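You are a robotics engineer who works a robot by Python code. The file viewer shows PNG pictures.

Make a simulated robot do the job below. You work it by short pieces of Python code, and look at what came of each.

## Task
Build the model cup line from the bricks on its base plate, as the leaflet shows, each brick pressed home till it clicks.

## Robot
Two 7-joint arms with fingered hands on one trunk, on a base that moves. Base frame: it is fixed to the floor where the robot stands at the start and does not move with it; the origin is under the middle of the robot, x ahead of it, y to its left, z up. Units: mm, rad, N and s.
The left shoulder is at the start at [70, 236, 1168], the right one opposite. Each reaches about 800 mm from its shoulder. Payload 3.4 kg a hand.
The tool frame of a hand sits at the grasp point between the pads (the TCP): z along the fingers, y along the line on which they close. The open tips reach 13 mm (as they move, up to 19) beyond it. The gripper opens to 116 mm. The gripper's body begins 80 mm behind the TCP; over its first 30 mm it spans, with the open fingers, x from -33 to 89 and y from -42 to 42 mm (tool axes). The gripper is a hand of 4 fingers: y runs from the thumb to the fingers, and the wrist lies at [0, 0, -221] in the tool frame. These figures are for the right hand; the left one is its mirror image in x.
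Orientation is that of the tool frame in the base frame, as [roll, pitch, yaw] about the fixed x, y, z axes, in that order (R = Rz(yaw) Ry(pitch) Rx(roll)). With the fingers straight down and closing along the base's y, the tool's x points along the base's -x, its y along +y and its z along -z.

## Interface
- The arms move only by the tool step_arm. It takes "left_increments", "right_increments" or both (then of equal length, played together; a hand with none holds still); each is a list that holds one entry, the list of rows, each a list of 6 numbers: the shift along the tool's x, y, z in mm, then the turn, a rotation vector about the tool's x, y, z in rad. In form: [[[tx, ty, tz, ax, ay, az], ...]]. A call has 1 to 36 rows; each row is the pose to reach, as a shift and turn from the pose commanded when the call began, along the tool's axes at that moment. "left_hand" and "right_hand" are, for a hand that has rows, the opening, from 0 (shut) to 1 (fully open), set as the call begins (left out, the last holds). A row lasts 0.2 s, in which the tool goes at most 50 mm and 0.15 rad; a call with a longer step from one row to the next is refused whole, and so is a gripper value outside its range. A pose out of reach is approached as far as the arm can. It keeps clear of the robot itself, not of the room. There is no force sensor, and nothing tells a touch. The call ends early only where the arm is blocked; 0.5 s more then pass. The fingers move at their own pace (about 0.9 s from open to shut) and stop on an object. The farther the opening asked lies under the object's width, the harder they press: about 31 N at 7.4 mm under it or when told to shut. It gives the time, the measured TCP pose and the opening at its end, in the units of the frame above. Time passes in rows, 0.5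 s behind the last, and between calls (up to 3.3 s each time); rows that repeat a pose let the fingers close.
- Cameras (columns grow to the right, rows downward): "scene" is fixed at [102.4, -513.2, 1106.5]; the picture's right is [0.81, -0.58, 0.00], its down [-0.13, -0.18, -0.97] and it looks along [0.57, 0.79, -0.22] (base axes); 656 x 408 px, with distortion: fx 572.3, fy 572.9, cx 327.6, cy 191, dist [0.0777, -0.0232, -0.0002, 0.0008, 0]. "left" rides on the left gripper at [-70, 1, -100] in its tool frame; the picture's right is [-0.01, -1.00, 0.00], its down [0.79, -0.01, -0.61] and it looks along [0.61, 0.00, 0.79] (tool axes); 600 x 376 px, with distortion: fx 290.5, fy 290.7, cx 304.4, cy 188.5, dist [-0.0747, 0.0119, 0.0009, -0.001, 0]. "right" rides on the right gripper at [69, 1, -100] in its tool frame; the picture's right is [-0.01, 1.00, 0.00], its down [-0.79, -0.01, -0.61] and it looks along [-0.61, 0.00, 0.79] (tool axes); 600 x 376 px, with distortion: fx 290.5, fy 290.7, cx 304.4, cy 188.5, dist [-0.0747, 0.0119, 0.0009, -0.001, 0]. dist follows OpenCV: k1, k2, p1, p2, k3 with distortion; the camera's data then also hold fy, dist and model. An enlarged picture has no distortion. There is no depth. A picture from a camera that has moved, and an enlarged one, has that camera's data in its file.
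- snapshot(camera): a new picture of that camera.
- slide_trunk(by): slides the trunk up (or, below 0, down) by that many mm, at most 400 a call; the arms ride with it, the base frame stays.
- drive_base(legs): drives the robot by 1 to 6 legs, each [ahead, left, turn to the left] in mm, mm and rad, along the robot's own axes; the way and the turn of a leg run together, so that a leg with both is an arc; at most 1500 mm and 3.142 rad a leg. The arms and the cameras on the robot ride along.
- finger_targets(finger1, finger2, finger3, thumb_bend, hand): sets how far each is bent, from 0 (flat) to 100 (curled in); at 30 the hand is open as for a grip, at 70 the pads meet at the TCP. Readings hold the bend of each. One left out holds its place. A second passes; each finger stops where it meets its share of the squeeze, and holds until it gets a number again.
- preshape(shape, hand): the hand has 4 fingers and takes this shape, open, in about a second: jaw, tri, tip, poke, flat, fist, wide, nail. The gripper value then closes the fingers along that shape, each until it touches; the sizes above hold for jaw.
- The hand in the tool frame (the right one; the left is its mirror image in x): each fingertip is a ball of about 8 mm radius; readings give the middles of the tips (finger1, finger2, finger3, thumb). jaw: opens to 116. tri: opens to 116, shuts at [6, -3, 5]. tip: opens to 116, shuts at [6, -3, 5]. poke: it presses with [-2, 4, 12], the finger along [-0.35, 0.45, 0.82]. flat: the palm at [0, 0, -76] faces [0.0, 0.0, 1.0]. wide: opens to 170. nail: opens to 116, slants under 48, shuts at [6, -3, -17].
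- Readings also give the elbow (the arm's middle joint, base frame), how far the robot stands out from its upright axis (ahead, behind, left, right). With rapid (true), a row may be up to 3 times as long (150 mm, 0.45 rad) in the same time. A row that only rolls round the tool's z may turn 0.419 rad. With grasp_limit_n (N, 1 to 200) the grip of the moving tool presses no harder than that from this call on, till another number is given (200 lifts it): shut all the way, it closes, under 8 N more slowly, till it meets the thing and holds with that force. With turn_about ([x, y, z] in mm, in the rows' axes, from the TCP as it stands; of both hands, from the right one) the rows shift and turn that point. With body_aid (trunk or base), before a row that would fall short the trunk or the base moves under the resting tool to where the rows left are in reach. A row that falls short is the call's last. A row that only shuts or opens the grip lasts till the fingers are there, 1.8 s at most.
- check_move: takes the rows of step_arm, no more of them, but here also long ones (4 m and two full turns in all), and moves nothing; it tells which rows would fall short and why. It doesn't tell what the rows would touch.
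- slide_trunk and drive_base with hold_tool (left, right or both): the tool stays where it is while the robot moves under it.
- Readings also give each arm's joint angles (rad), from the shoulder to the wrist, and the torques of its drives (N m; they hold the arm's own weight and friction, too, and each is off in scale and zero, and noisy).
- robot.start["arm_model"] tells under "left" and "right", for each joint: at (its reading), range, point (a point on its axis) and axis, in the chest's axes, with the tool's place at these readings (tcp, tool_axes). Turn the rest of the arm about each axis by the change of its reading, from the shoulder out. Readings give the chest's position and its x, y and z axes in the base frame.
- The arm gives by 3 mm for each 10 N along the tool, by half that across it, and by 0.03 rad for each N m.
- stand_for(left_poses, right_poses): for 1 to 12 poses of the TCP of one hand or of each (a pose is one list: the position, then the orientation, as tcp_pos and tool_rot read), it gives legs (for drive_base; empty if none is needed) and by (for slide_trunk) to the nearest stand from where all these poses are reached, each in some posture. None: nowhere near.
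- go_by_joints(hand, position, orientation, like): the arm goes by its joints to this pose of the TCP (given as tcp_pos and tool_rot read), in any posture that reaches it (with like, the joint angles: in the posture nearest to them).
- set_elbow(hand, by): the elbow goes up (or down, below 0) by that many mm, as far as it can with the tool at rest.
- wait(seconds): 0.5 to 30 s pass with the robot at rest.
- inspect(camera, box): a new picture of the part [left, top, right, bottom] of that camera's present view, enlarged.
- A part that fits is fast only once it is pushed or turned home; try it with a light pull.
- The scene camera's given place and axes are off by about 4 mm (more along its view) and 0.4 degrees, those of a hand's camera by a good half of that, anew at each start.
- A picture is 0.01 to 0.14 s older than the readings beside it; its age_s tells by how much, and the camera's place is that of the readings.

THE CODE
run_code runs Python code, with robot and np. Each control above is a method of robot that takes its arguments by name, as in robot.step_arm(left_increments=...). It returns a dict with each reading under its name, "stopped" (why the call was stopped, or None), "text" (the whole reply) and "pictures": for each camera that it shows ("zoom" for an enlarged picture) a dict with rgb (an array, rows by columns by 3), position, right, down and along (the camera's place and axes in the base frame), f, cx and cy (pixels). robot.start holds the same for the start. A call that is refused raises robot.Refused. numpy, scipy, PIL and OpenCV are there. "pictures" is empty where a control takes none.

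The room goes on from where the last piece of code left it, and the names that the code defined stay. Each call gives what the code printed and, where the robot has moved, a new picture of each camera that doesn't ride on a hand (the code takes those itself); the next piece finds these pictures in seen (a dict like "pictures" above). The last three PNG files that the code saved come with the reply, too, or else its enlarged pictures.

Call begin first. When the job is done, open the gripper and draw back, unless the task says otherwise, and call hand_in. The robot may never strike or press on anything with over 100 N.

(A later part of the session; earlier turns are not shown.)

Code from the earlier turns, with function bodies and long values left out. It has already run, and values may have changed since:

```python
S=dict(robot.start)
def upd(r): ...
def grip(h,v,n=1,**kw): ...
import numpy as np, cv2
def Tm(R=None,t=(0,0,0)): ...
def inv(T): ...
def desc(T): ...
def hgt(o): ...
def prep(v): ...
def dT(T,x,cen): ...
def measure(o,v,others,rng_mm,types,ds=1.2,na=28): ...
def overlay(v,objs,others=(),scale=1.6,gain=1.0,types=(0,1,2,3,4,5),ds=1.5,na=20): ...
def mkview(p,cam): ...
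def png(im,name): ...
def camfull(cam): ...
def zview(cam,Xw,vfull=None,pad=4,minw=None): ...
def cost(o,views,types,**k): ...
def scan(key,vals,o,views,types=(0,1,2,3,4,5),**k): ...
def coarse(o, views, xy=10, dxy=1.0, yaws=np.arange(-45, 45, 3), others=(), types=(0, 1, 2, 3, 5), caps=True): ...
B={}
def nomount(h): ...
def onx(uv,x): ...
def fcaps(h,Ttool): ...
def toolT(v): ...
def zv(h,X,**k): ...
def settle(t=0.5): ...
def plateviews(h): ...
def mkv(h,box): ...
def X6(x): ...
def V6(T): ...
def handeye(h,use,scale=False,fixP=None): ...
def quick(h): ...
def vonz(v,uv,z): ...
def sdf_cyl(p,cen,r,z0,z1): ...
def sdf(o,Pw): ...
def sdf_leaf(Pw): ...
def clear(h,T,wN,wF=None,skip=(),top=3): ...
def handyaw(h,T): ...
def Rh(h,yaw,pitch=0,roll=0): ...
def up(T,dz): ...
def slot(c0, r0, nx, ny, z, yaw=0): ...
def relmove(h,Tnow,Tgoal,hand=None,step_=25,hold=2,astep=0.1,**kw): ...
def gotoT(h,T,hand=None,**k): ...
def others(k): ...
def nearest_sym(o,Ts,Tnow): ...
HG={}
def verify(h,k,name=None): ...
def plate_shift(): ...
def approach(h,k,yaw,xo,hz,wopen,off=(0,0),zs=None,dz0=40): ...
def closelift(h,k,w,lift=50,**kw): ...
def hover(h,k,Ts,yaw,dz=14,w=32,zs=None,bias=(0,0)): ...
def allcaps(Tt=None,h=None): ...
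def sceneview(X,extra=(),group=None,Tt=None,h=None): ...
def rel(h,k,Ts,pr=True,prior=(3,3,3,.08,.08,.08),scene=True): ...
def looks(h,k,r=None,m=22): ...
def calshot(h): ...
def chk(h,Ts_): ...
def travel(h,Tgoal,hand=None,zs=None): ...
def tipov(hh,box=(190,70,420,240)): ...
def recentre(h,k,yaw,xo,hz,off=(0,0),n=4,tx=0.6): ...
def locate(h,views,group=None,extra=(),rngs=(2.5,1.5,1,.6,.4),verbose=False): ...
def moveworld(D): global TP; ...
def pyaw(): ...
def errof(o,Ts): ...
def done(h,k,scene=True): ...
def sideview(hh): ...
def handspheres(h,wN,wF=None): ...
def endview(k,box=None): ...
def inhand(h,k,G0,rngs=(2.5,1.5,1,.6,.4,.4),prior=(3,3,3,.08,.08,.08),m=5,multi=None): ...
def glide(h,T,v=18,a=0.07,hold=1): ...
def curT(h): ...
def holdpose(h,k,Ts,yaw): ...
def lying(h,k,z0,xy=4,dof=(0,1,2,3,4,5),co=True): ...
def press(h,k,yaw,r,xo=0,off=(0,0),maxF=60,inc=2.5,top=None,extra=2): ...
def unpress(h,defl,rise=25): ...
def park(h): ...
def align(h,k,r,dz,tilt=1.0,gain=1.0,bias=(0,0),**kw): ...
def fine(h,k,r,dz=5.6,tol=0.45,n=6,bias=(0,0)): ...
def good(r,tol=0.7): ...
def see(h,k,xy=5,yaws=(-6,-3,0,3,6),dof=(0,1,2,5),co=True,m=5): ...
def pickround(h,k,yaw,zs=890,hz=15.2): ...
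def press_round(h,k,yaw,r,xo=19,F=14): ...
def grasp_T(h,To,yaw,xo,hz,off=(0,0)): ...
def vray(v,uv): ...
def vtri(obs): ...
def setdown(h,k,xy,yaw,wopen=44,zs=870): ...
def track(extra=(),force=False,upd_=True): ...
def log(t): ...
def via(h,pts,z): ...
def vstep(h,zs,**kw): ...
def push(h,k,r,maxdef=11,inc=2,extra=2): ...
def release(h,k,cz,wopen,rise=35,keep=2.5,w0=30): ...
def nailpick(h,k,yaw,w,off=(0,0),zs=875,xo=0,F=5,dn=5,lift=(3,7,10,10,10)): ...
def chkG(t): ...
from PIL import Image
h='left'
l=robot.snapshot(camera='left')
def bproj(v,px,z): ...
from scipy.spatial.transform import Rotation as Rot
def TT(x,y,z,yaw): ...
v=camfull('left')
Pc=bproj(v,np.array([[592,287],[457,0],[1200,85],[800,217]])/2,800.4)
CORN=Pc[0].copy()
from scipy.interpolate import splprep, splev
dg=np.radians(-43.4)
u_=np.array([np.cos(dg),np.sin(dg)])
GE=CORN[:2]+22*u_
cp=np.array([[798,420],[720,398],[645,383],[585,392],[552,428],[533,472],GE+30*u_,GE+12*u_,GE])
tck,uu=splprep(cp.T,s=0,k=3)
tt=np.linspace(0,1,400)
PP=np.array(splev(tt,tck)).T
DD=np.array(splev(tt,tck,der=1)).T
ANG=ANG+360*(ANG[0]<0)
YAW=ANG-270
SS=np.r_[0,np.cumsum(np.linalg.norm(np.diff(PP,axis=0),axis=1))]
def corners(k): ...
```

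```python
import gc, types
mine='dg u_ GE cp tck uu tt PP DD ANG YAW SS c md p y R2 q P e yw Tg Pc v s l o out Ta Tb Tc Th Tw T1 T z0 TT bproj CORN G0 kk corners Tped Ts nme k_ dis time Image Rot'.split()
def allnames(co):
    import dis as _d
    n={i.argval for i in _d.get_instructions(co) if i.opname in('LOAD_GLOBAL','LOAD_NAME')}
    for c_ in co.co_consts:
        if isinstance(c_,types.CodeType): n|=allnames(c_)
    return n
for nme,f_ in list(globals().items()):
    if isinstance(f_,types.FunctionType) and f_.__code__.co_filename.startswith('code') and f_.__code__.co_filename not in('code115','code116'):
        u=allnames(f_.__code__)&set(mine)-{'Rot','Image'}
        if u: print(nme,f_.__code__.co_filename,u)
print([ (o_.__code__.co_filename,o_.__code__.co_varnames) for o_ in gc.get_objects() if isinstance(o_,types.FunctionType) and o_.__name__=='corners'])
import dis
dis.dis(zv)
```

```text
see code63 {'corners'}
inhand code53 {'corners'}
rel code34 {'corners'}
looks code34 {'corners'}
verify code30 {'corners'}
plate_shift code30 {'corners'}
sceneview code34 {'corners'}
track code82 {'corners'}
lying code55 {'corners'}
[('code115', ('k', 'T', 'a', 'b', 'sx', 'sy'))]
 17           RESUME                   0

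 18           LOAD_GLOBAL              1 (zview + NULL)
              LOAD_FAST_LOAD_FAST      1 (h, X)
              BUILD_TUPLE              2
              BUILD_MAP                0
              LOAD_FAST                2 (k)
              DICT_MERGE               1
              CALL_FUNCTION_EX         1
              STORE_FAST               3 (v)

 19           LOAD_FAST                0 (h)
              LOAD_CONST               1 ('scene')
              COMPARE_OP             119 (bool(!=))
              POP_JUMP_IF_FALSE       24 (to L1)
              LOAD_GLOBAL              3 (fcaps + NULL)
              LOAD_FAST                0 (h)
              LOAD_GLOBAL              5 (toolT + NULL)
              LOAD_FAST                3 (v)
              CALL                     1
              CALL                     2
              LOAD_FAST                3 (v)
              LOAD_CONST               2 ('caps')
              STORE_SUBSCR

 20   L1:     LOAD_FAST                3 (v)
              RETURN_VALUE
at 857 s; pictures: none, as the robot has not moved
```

```python
def calls(f_,name):
    ins=list(dis.get_instructions(f_))
    cos=[f_.__code__]+[c_ for c_ in f_.__code__.co_consts if isinstance(c_,types.CodeType)]
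    for co in cos:
        ins=list(dis.get_instructions(co))
        for i,x in enumerate(ins):
            if x.argval==name and x.opname=='LOAD_GLOBAL':
                print(f_.__name__,[ (y.opname[:9],y.argval) for y in ins[max(0,i-3):i+12]])
for f_ in (see,inhand,rel,looks,verify,plate_shift,sceneview,track,lying): calls(f_,'corners')
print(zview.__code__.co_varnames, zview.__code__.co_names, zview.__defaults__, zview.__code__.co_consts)
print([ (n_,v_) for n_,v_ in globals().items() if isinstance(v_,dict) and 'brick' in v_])
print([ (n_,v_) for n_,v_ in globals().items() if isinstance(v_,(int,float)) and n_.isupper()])
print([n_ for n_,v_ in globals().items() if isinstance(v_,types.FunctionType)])
```

```text
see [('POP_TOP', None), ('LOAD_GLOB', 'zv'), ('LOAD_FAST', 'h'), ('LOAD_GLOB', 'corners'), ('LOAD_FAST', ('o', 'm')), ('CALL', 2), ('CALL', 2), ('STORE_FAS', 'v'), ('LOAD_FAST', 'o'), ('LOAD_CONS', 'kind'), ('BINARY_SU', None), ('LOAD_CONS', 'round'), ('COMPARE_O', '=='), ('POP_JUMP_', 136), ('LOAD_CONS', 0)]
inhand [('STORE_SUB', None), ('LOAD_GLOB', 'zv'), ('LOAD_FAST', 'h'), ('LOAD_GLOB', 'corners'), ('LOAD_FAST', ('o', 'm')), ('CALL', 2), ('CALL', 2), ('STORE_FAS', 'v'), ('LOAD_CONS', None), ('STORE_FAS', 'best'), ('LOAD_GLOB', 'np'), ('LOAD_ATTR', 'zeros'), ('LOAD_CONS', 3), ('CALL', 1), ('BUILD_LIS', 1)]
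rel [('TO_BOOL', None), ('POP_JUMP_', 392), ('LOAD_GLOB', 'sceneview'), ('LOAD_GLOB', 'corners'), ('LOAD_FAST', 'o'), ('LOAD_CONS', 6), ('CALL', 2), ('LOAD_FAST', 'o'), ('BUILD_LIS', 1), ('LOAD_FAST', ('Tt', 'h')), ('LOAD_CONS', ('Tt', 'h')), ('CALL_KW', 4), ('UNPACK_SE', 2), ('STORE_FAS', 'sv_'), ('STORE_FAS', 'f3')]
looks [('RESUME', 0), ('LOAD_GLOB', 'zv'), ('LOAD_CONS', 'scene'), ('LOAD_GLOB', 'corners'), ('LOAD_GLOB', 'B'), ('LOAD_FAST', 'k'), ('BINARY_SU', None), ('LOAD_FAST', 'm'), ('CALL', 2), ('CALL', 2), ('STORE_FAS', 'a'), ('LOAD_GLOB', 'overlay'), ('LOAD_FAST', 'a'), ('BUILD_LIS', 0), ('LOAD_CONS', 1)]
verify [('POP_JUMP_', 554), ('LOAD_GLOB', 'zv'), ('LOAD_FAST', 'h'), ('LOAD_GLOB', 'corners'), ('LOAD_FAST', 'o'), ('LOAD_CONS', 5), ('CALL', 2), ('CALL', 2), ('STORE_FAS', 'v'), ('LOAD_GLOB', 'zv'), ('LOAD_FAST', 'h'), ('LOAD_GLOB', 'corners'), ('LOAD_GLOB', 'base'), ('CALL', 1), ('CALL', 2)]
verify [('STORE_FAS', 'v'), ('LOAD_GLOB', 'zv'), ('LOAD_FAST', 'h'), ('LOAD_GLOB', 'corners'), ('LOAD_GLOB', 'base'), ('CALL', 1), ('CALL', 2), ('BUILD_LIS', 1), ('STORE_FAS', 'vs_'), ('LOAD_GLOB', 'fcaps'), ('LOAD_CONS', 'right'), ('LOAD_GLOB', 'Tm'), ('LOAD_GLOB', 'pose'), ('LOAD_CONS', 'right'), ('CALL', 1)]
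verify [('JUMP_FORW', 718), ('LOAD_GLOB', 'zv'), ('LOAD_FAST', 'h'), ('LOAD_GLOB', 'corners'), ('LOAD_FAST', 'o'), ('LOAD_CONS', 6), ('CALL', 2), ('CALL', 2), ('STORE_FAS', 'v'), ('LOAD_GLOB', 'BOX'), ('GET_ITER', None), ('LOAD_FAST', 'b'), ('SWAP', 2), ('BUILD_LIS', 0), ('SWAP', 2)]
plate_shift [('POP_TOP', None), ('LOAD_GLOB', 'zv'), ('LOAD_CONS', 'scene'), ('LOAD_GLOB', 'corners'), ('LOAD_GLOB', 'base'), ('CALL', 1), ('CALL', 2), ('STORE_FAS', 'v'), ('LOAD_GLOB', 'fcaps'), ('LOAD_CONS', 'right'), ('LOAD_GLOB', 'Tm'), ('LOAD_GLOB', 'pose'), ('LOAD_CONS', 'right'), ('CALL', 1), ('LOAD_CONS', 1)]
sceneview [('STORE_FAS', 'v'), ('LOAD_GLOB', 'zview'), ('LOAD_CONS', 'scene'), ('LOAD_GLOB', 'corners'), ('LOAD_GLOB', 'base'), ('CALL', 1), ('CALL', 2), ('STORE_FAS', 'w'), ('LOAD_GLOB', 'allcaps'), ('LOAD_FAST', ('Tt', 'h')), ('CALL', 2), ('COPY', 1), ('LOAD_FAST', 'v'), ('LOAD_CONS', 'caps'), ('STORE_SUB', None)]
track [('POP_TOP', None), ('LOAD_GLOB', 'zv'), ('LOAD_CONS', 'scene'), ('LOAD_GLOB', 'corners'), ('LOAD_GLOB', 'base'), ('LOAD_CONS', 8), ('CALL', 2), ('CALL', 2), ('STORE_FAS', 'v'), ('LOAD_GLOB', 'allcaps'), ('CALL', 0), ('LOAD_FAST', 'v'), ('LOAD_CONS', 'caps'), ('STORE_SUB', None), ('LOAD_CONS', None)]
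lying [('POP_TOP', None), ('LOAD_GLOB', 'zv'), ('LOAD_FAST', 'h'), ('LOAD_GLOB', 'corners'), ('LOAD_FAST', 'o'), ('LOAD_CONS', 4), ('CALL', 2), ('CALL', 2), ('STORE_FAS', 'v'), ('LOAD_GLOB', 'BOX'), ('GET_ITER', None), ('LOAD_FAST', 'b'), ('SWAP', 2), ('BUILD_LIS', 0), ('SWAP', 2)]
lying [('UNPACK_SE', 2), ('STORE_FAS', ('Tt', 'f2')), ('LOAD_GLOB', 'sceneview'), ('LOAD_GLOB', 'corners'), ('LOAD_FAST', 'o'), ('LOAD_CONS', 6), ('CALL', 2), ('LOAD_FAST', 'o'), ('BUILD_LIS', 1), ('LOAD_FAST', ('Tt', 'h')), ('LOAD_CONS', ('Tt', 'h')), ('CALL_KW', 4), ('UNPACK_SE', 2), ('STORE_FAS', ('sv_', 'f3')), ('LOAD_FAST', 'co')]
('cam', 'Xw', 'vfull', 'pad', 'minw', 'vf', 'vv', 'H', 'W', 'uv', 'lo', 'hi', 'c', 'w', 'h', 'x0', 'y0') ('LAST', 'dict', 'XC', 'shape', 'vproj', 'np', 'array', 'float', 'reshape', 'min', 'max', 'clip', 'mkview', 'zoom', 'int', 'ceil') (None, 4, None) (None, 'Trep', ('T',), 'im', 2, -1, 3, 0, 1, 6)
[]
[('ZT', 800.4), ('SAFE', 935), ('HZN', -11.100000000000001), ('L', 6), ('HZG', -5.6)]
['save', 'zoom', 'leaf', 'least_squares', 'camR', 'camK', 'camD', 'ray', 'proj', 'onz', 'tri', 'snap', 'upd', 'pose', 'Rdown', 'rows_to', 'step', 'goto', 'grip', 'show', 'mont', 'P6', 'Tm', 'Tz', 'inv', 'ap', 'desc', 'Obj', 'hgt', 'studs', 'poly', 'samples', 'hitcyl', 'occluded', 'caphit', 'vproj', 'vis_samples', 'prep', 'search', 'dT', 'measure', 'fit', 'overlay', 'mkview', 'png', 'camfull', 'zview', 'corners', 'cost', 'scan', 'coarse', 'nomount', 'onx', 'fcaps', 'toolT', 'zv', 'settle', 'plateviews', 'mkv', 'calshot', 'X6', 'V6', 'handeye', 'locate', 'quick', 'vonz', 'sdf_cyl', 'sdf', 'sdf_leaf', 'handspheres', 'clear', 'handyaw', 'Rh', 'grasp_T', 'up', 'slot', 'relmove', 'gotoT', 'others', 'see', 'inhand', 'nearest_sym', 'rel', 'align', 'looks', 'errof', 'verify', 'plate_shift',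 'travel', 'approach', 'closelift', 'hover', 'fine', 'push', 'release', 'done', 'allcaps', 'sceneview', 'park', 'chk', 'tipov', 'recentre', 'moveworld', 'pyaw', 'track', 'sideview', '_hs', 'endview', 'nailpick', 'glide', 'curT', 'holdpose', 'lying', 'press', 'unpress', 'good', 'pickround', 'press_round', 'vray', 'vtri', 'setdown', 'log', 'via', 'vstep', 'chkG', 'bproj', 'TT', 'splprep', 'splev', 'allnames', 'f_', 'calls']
at 857 s; pictures: none, as the robot has not moved
```

```python
def corners(o,m=2):
    a,b=o['nx']*8+m,o['ny']*8+m; H=hgt(o)+3.6
    X=np.array([[sx*a,sy*b,z,1] for sx in(-1,1) for sy in(-1,1) for z in(0,H)])
    return (X@o['T'].T)[:,:3]
print(hgt(B['green']),hgt(B['white']))
r=approach(h,'green',-27.4,0,9.8,60)
print(desc(curT(h)),desc(B['green']['T']),S['left_gripper_width'])
l=robot.snapshot(camera='left')
Image.fromarray(l['pictures']['left']['rgb']).resize((1200,752)).save('b.png')
```

```text
6.4 19.2
yaw -27 clear [('table', 0.6), ('r3', 43.6), ('leaf', 60.3)]
seen [797.75 419.89 800.33   0.     0.    62.67] 0.9 511
 grasp err [ 0.56 -0.4   0.84 -0.07 -0.03  0.15] 0.88
 grasp err [ 1.2   0.25  0.29  0.03 -0.02 -0.41] 0.88
 grasp err [-0.5  -0.28  0.58  0.09  0.09  0.12] 0.91
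[798.4  419.   814.9  179.85   0.11 -27.22] [797.63 419.32 799.8    0.     0.    62.59] 58.8
at 864 s; pictures: scene, b.png
```

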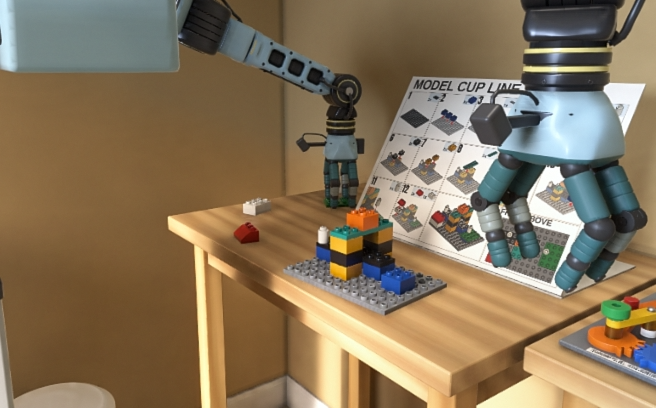

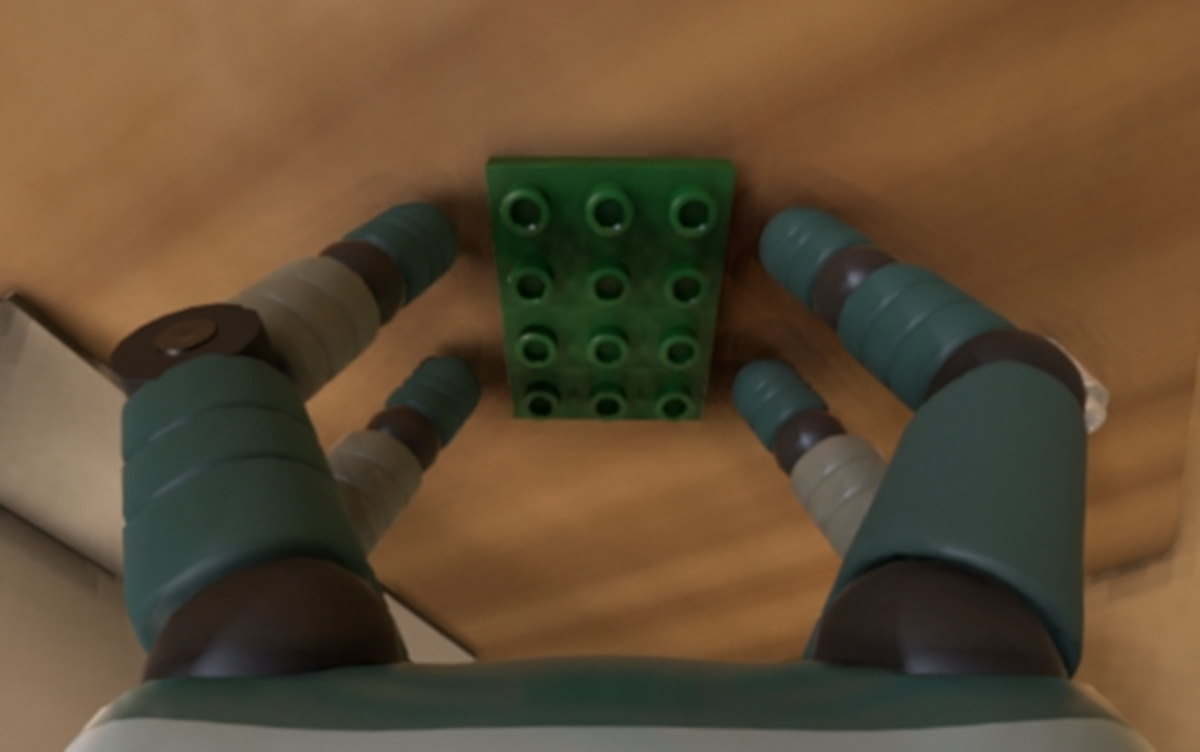

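```python
def follow(h,Ts,**kw):
    T0=curT(h); rows=[]
    for T_ in Ts:
        D=inv(T0)@T_
        rows.append([*D[:3,3],*Rot.from_matrix(D[:3,:3]).as_rotvec()])
    rows.append(rows[-1])
    r=robot.step_arm(**{h+'_increments':[[list(map(float,x)) for x in rows]]},**kw); upd(r)
    if r['stopped']: print('STOP',r['stopped'])
    return r
def pathT(s,z=814.6):
    return TT(np.interp(s,SS,PP[:,0]),np.interp(s,SS,PP[:,1]),z,np.interp(s,SS,YAW))
r=grip(h,48.5/116,n=2); print(S['left_gripper_width'])
r=follow(h,[TT(798,419.6,814.6,y_) for y_ in np.linspace(-27.3,-77,14)[1:]])
print(desc(curT(h)))
r=follow(h,[pathT(s_) for s_ in np.arange(4,80,6)])
print(desc(curT(h)),S['left_gripper_width'])
l=robot.snapshot(camera='left')
Image.fromarray(l['pictures']['left']['rgb']).resize((1200,752)).save('b.png')
```

```text
49.1
[796.5  420.5  816.2  179.97   0.29 -76.95]
[ 724.4   398.2   814.4  -179.74    0.06  -73.34] 48.6
at 872 s; pictures: scene, b.png
```

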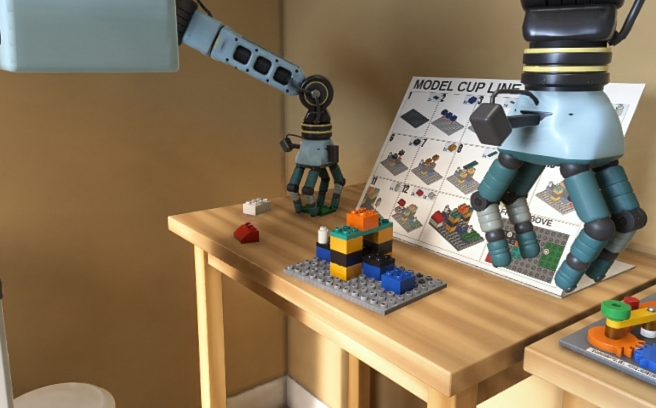

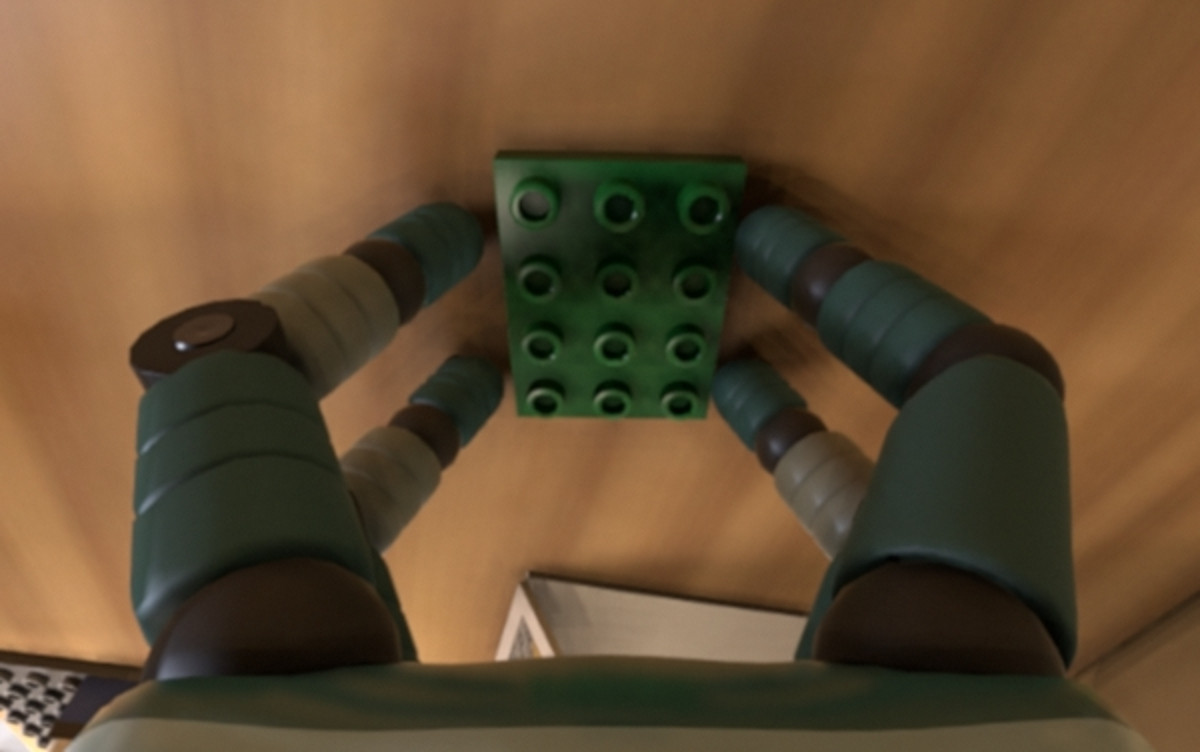

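```python
r=follow(h,[pathT(s_) for s_ in np.arange(82,200,6)])
print(desc(curT(h)))
r=follow(h,[pathT(s_) for s_ in np.arange(200,272,4)])
print(desc(curT(h)),S['left_gripper_width'])
l=robot.snapshot(camera='left')
Image.fromarray(l['pictures']['left']['rgb']).resize((1200,752)).save('b.png')
```

```text
[ 607.4   385.2   812.9  -179.79   -0.06 -100.96]
[ 553.3   427.8   814.5  -179.97   -0.06 -152.64] 48.3
at 881 s; pictures: scene, b.png
```

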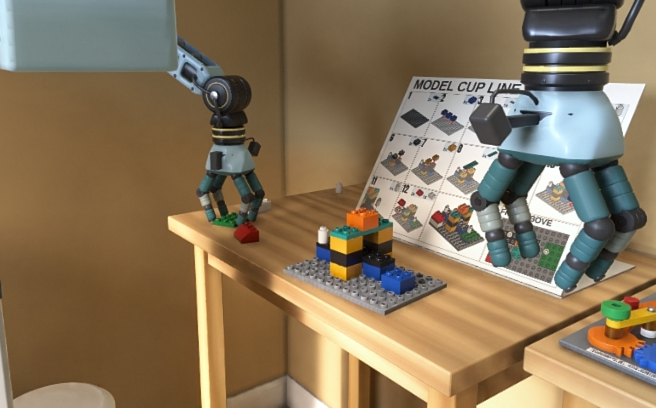

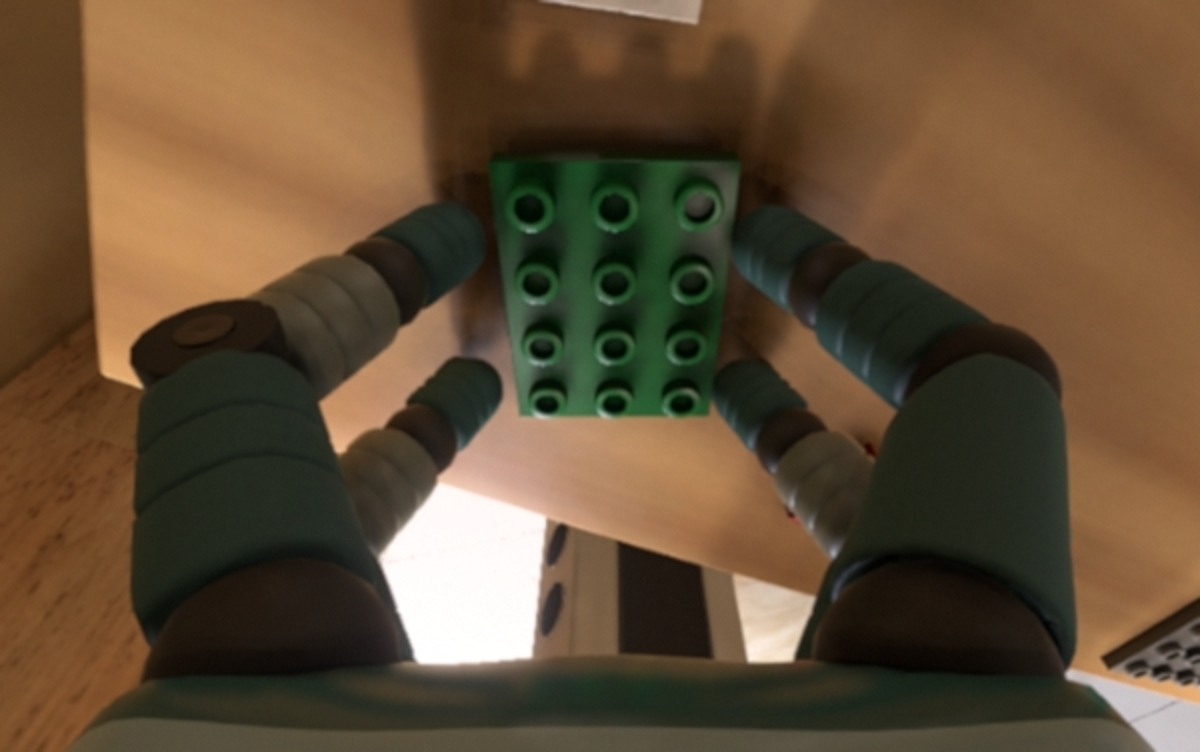

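```python
r=follow(h,[pathT(s_) for s_ in np.arange(274,355,4)])
print(desc(curT(h)),S['left_gripper_width'])
Tg=curT(h); B['green']['T']=Tm(Rot.from_euler('z',desc(Tg)[5]+90,degrees=True).as_matrix(),[Tg[0,3],Tg[1,3],800.4])
v_,f=see(h,'green'); print(desc(B['green']['T']),f['inl'],f['n'])
v=camfull('left')
Image.fromarray(v['im']).resize((1200,752)).save('b.png')
```

```text
[ 508.1   501.8   815.   -179.97   -0.4  -134.99] 48.3
[512.11 501.17 799.95   0.     0.   -44.78] 0.94 494
at 886 s; pictures: scene, b.png
```

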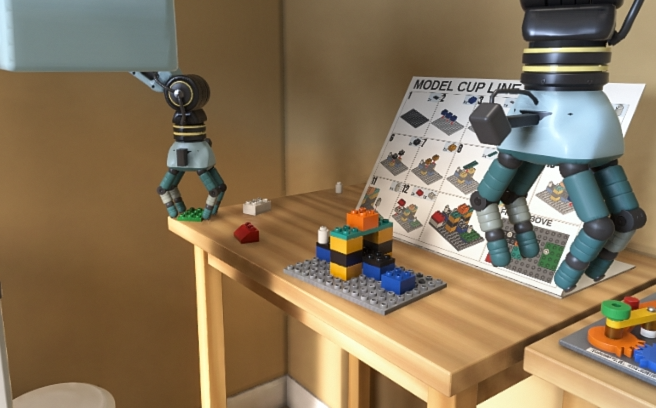

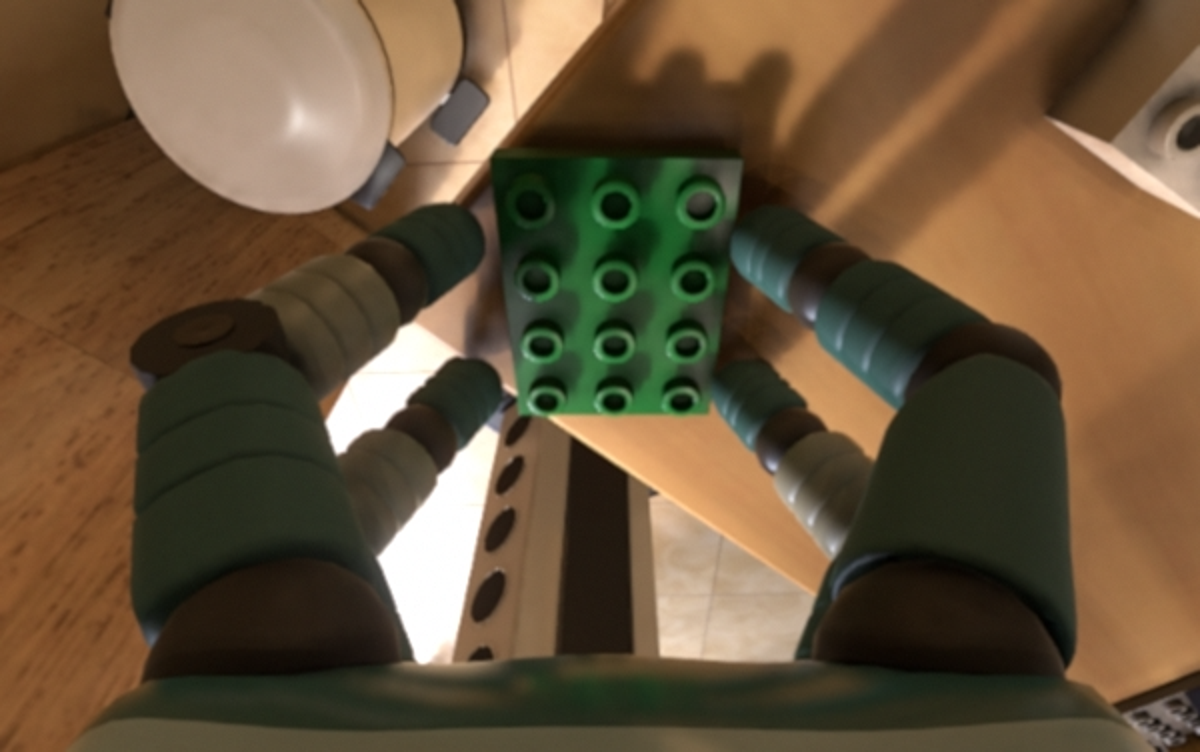

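```python
eL=bproj(v,np.array([[634,0],[504,146]])/2,800.4); eF=bproj(v,np.array([[420,326],[812,592]])/2,800.4)
print(eL,eF)
a0,a1=eL[0,:2],eL[1,:2]; b0,b1=eF[0,:2],eF[1,:2]
t_=np.linalg.solve(np.c_[a1-a0,-(b1-b0)],b0-a0); Cn=a0+t_[0]*(a1-a0); print('corner',Cn,CORN)
```

```text
[[554.31 539.51 800.4 ]
 [519.41 539.25 800.4 ]] [[473.12 526.93 800.4 ]
 [477.74 364.   800.4 ]]
corner [472.78 538.89] [472.15 537.12 800.4 ]
at 886 s; pictures: none, as the robot has not moved
```

```python
CORN=np.array([472.6,538.4,800.4]); GE=CORN[:2]+22.5*u_
d_=GE-B['green']['T'][:2,3]; T0=curT(h)
r=follow(h,[TT(T0[0,3]+d_[0]*a_,T0[1,3]+d_[1]*a_,814.7,-135+1.6*a_) for a_ in np.linspace(0,1,13)[1:]])
B['green']['T'][:2,3]+=d_
v_,f=see(h,'green'); print(desc(B['green']['T']),f['inl'],f['n'],GE)
r=grip(h,60/116,n=2)
r=vstep(h,[5,15,30,45])
v_,f=see(h,'green'); print(desc(B['green']['T']),f['inl'],f['n'],GE)
v=camfull('left')
Image.fromarray(v['im']).resize((1200,752)).save('b.png')
```

```text
[488.72 523.78 801.09   0.     0.   -43.25] 0.88 495 [488.95 522.94]
[488.61 524.7  800.85   0.     0.   -43.29] 0.9 513 [488.95 522.94]
at 891 s; pictures: scene, b.png
```

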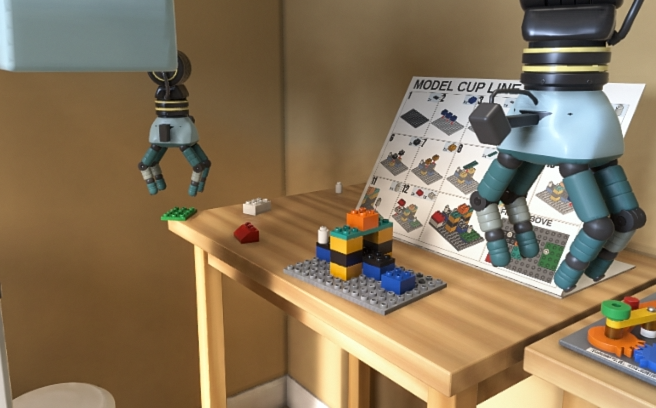

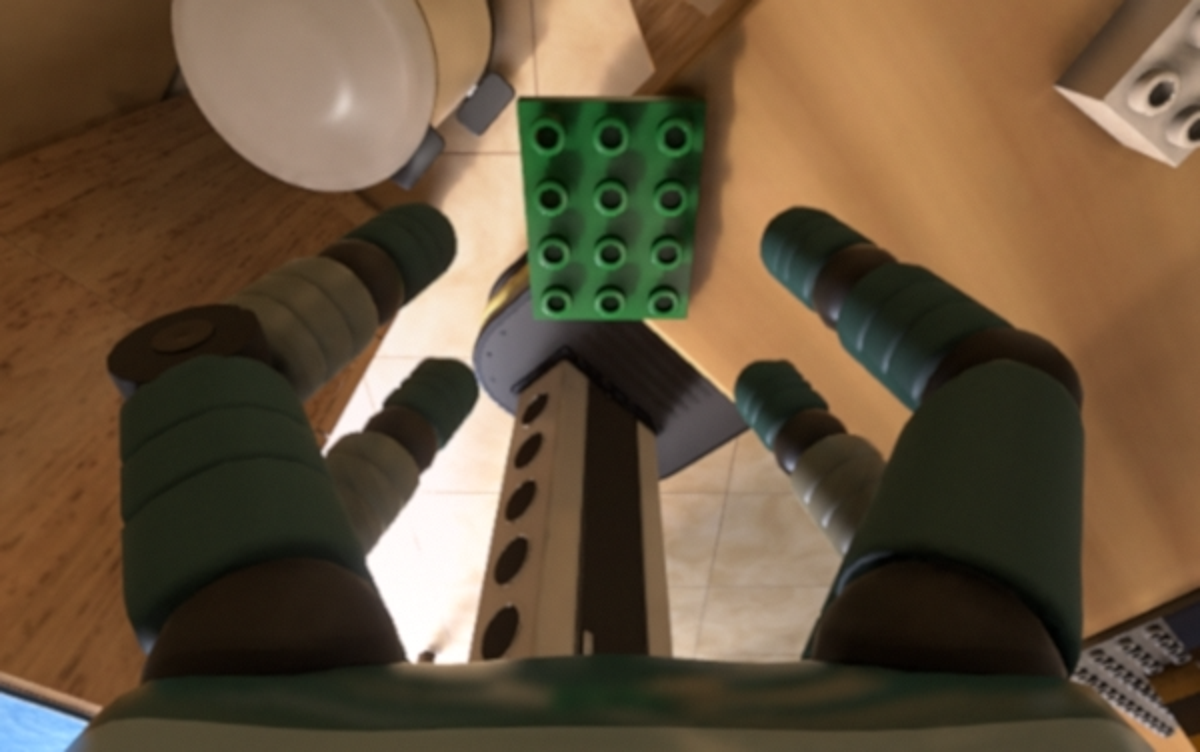

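```python
r=grip(h,76/116,n=1)
Tg=grasp_T(h,B['green']['T'],-223.3,16,3.0); print(desc(Tg))
gotoT(h,TT(485,528,860,-180))
gotoT(h,up(Tg,40))
v_,f=see(h,'green'); print(desc(B['green']['T']),f['inl'],f['n'])
Tg=grasp_T(h,B['green']['T'],-223.3,16,3.0)
gotoT(h,up(Tg,16))
v_,f=see(h,'green'); print(desc(B['green']['T']),f['inl'],f['n'])
print(desc(inv(curT(h))@B['green']['T']), S['left_fingertips'])
v=camfull('left')
Image.fromarray(v['im']).resize((1200,752)).save('b.png')
```

```text
[476.97 535.67 808.45 180.     0.   136.71]
[486.96 524.2  801.58   0.     0.   -43.3 ] 0.9 521
[487.01 524.89 801.29   0.     0.   -43.26] 0.86 524
[ -14.65   -0.12   24.81 -179.97    0.    179.62] [[-19.8, 45.1, 4.3], [19.3, 43.9, 3.5], [18.7, -45.3, 5.3], [-18.7, -45.1, 4.7]]
at 896 s; pictures: scene, b.png
```

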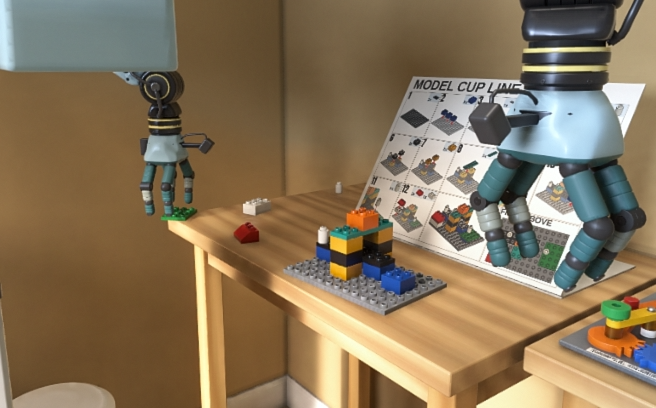

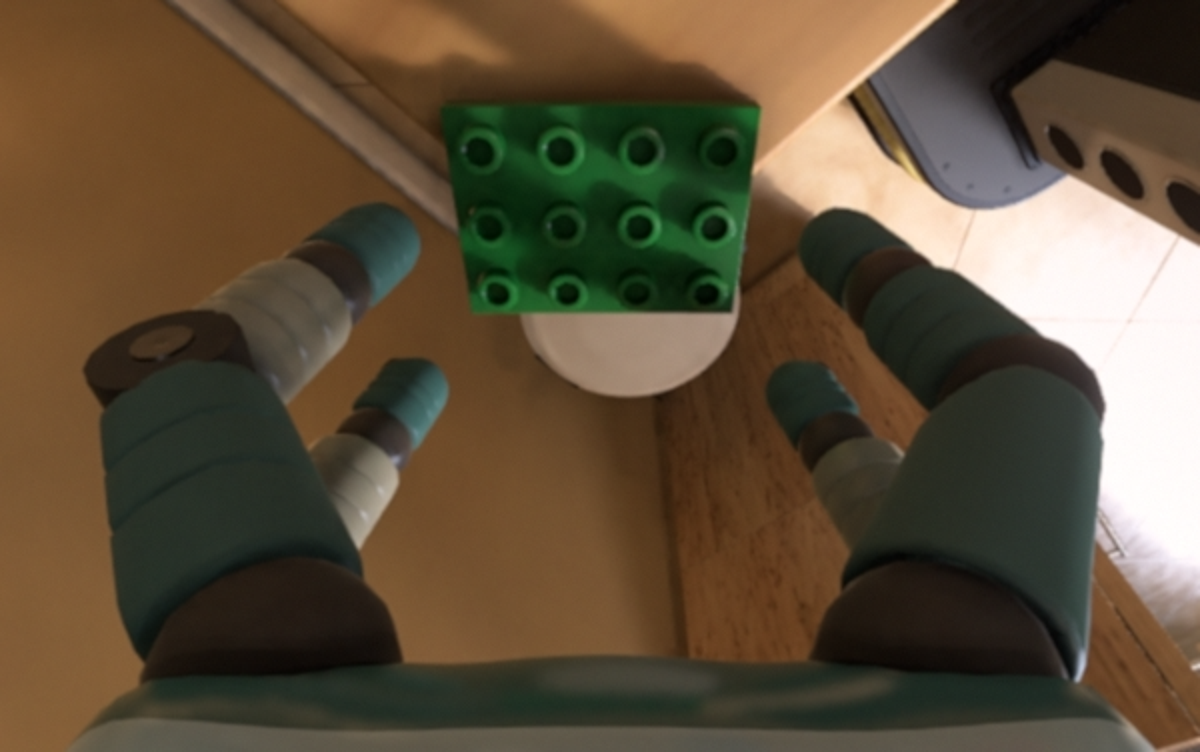

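```python
recentre(h,'green',-223.3,16,2.3)
print(desc(inv(curT(h))@B['green']['T']), desc(curT(h)))
v=camfull('left')
Image.fromarray(v['im']).resize((1200,752)).save('b.png')
a=zv('scene',corners(B['green'],25)); png(a['im'],'a.png')
```

```text
grasp err [-1.18  1.26 18.87 -0.1  -0.14 -0.44] 0.9
 grasp err [ 0.19 -0.28 -0.7   0.28  0.22  0.12] 0.91
[ -14.65   -0.87    6.52  179.56   -0.23 -179.83] [476.7  534.9  806.3  179.56   0.23 136.94]
at 898 s; pictures: scene, b.png, a.png
```

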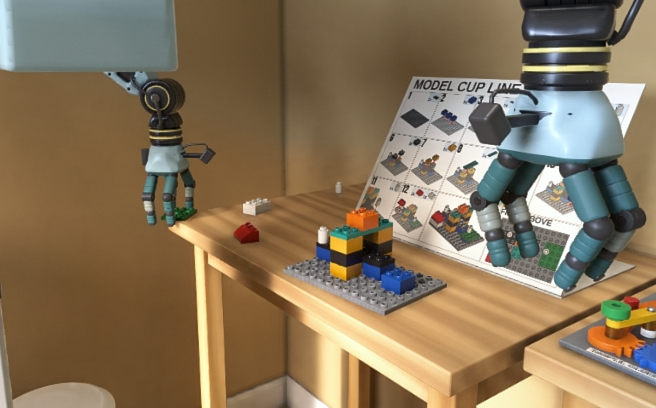

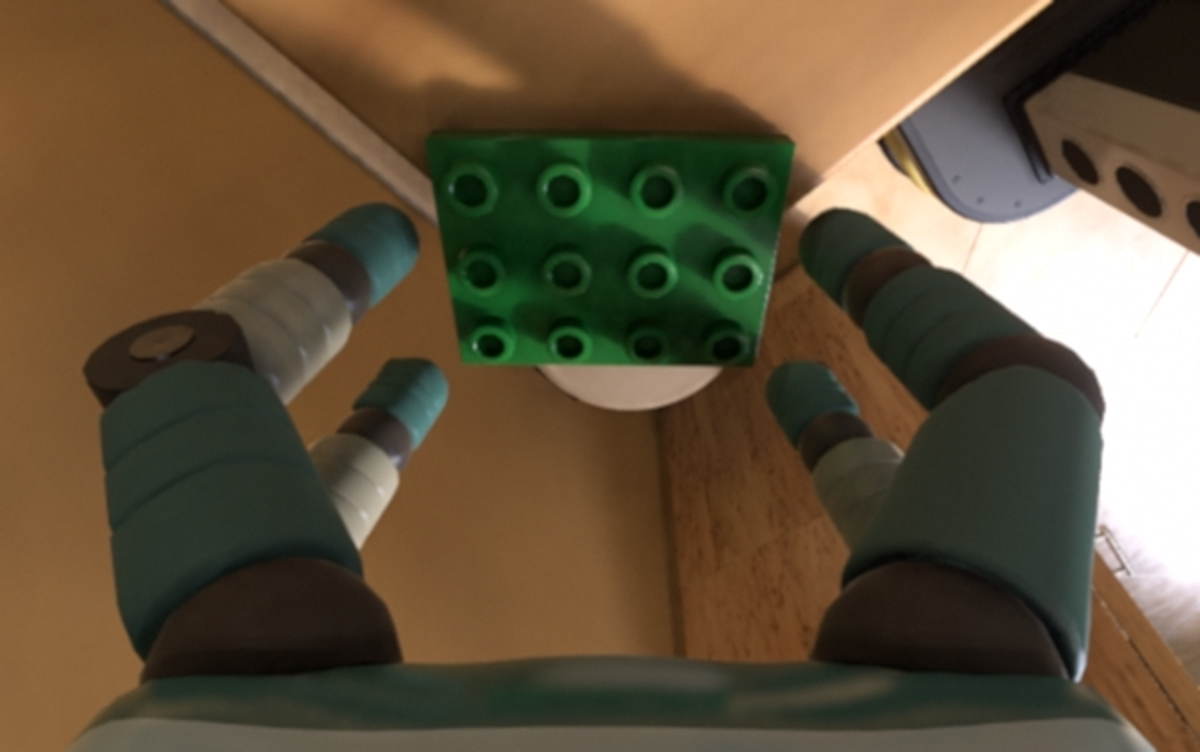

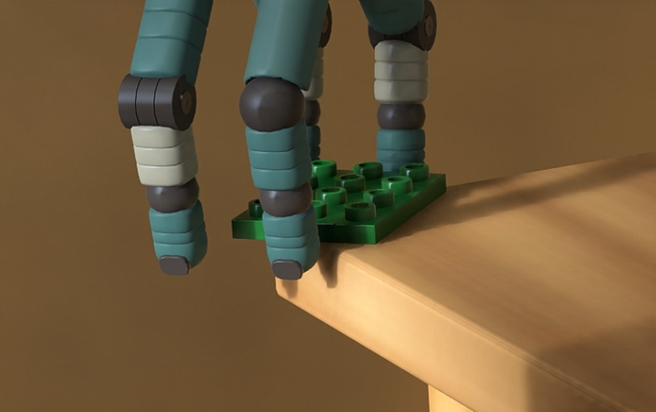

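```python
r=vstep(h,[1.0,1.0]); print(desc(curT(h)))
G0=inv(curT(h))@B['green']['T']
r=grip(h,54/116,n=3); print(S['left_gripper_width'],S['left_fingertips'])
o_=inhand(h,'green',G0); print(desc(o_[0]),o_[2]['inl'])
r=vstep(h,[1,2,3,4,4]); 
o_=inhand(h,'green',o_[0]); print(desc(o_[0]),o_[2]['inl'],S['left_gripper_width']); HG['green']=o_[0]
v=camfull('left')
Image.fromarray(v['im']).resize((1200,752)).save('b.png')
a=zv('scene',corners(B['green'],25)); png(a['im'],'a.png')
```

```text
[478.   534.9  807.1  179.56   0.23 136.94]
56.6 [[-19.0, 38.7, 5.9], [18.5, 34.4, 5.3], [19.1, -32.5, 4.8], [-18.0, -37.8, 5.1]]
[ -13.3    -1.29   11.66 -179.4     0.1  -179.46] 0.63
[ -13.11   -1.14   12.43  179.85   -2.32 -179.6 ] 0.62 49.5
at 902 s; pictures: scene, b.png, a.png
```

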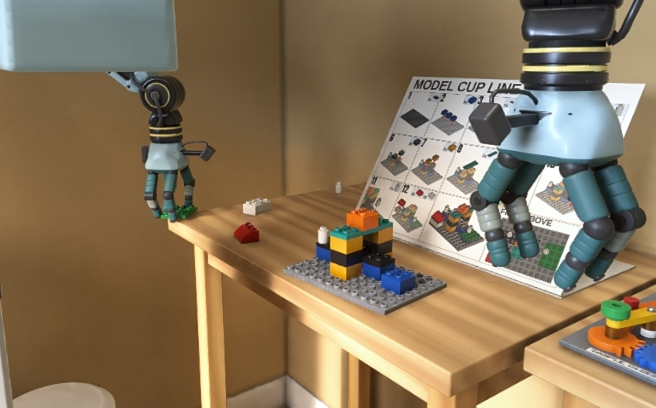

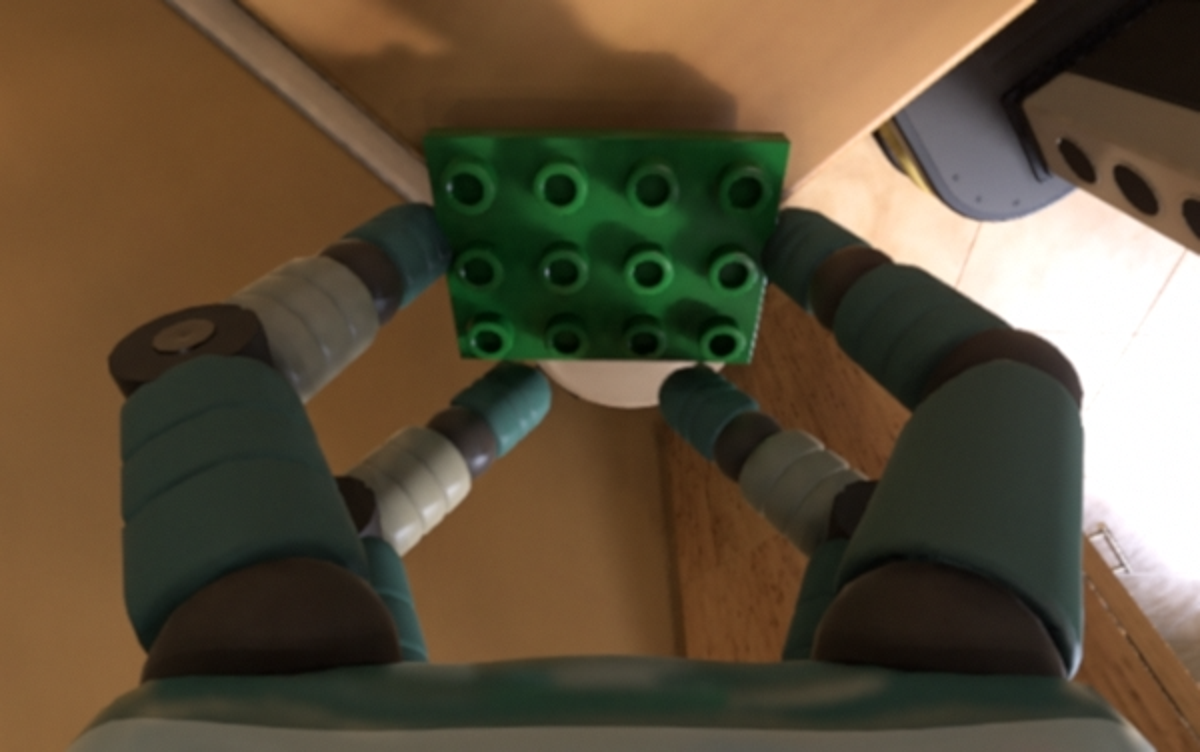

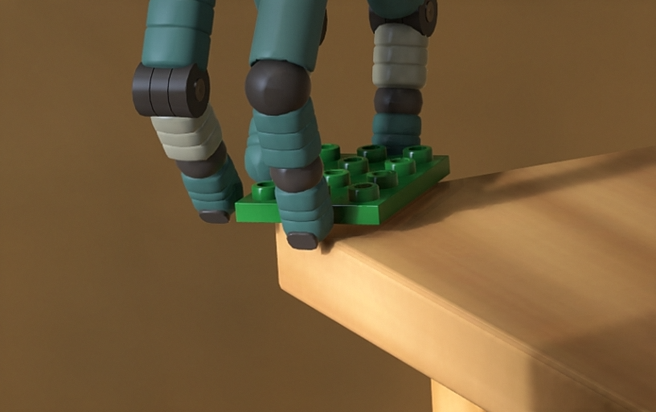

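```python
print(S['left_fingertips'])
T0=curT(h); T1=T0.copy(); T1[:3,3]=[520,470,818]
T01=T0.copy(); T01[2,3]=818
glide(h,T01,v=4); glide(h,T1,v=10)
G1=G0.copy()
o_=inhand(h,'green',G1); print(desc(o_[0]),o_[2]['inl'],o_[2]['n'],S['left_gripper_width'],S['left_fingertips'])
png(overlay(o_[1],[dict(B['green'],T=toolT(o_[1])@o_[0])]),'a.png')
v=camfull('left')
Image.fromarray(v['im']).resize((1200,752)).save('b.png')
```

```text
[[-19.0, 38.3, 3.5], [18.8, 21.0, 2.0], [19.4, -19.5, 1.6], [-18.3, -38.0, 4.9]]
[ -13.36   -1.54   11.79  179.68    2.77 -179.7 ] 0.66 348 53.4 [[-19.1, 39.5, 5.4], [19.0, 29.6, 4.0], [19.2, -28.9, 4.4], [-18.5, -36.2, 5.7]]
at 906 s; pictures: scene, a.png, b.png
```

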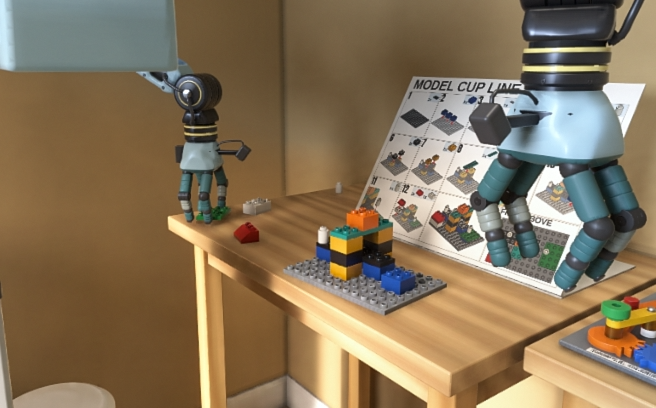

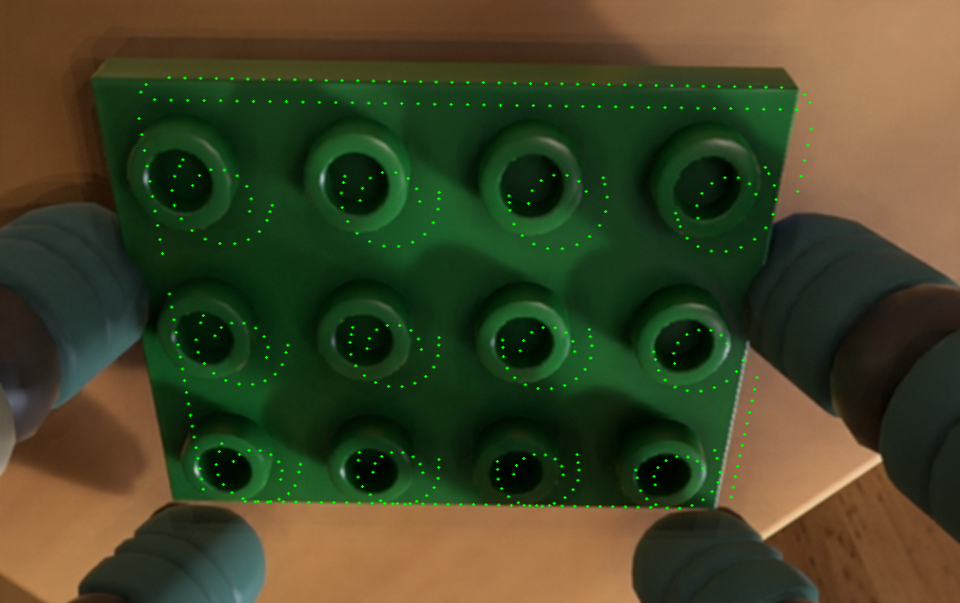

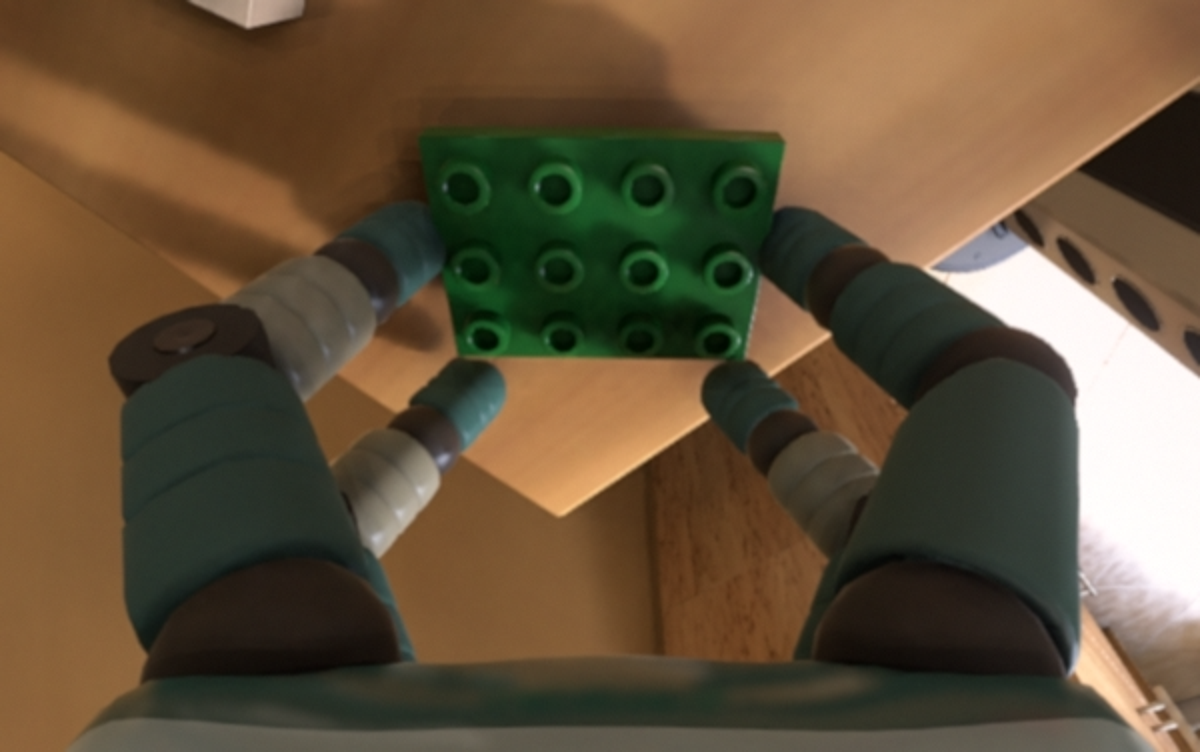

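```python
r=grip(h,0,n=4); print(S['left_gripper_width'],S['left_fingertips'])
best=None
for dy in(0,1.5,2.5):
    for dx in (0,-1):
        G1=G0.copy(); G1[1,3]+=dy; G1[0,3]+=dx
        o_=inhand(h,'green',G1,rngs=(1.2,1,0.6,0.4,0.4),multi=False); print(dy,dx,desc(o_[0]),o_[2]['inl'],o_[2]['n'])
        if best is None or o_[2]['inl']>best[2]['inl']: best=o_
o_=best
png(overlay(o_[1],[dict(B['green'],T=toolT(o_[1])@o_[0])]),'a.png')
```

```text
43.3 [[-19.0, 38.0, 5.4], [19.7, 6.1, -2.8], [19.7, -3.7, -3.4], [-18.5, -33.8, 4.6]]
0 0 [ -16.21   -1.9     6.97  179.04    3.14 -179.79] 0.64 373
0 -1 [ -16.07    0.02    7.29  178.99    2.75 -179.82] 0.67 436
1.5 0 [ -15.95    0.05    7.6   178.95    2.29 -179.83] 0.75 434
1.5 -1 [ -15.99    1.91    7.58  179.04    2.12 -179.78] 0.89 592
2.5 0 [ -12.94    0.94   12.02  179.35    1.72 -179.54] 0.66 441
2.5 -1 [ -15.93    1.94    7.72  179.13    2.02 -179.74] 0.9 592
at 908 s; pictures: scene, a.png
```

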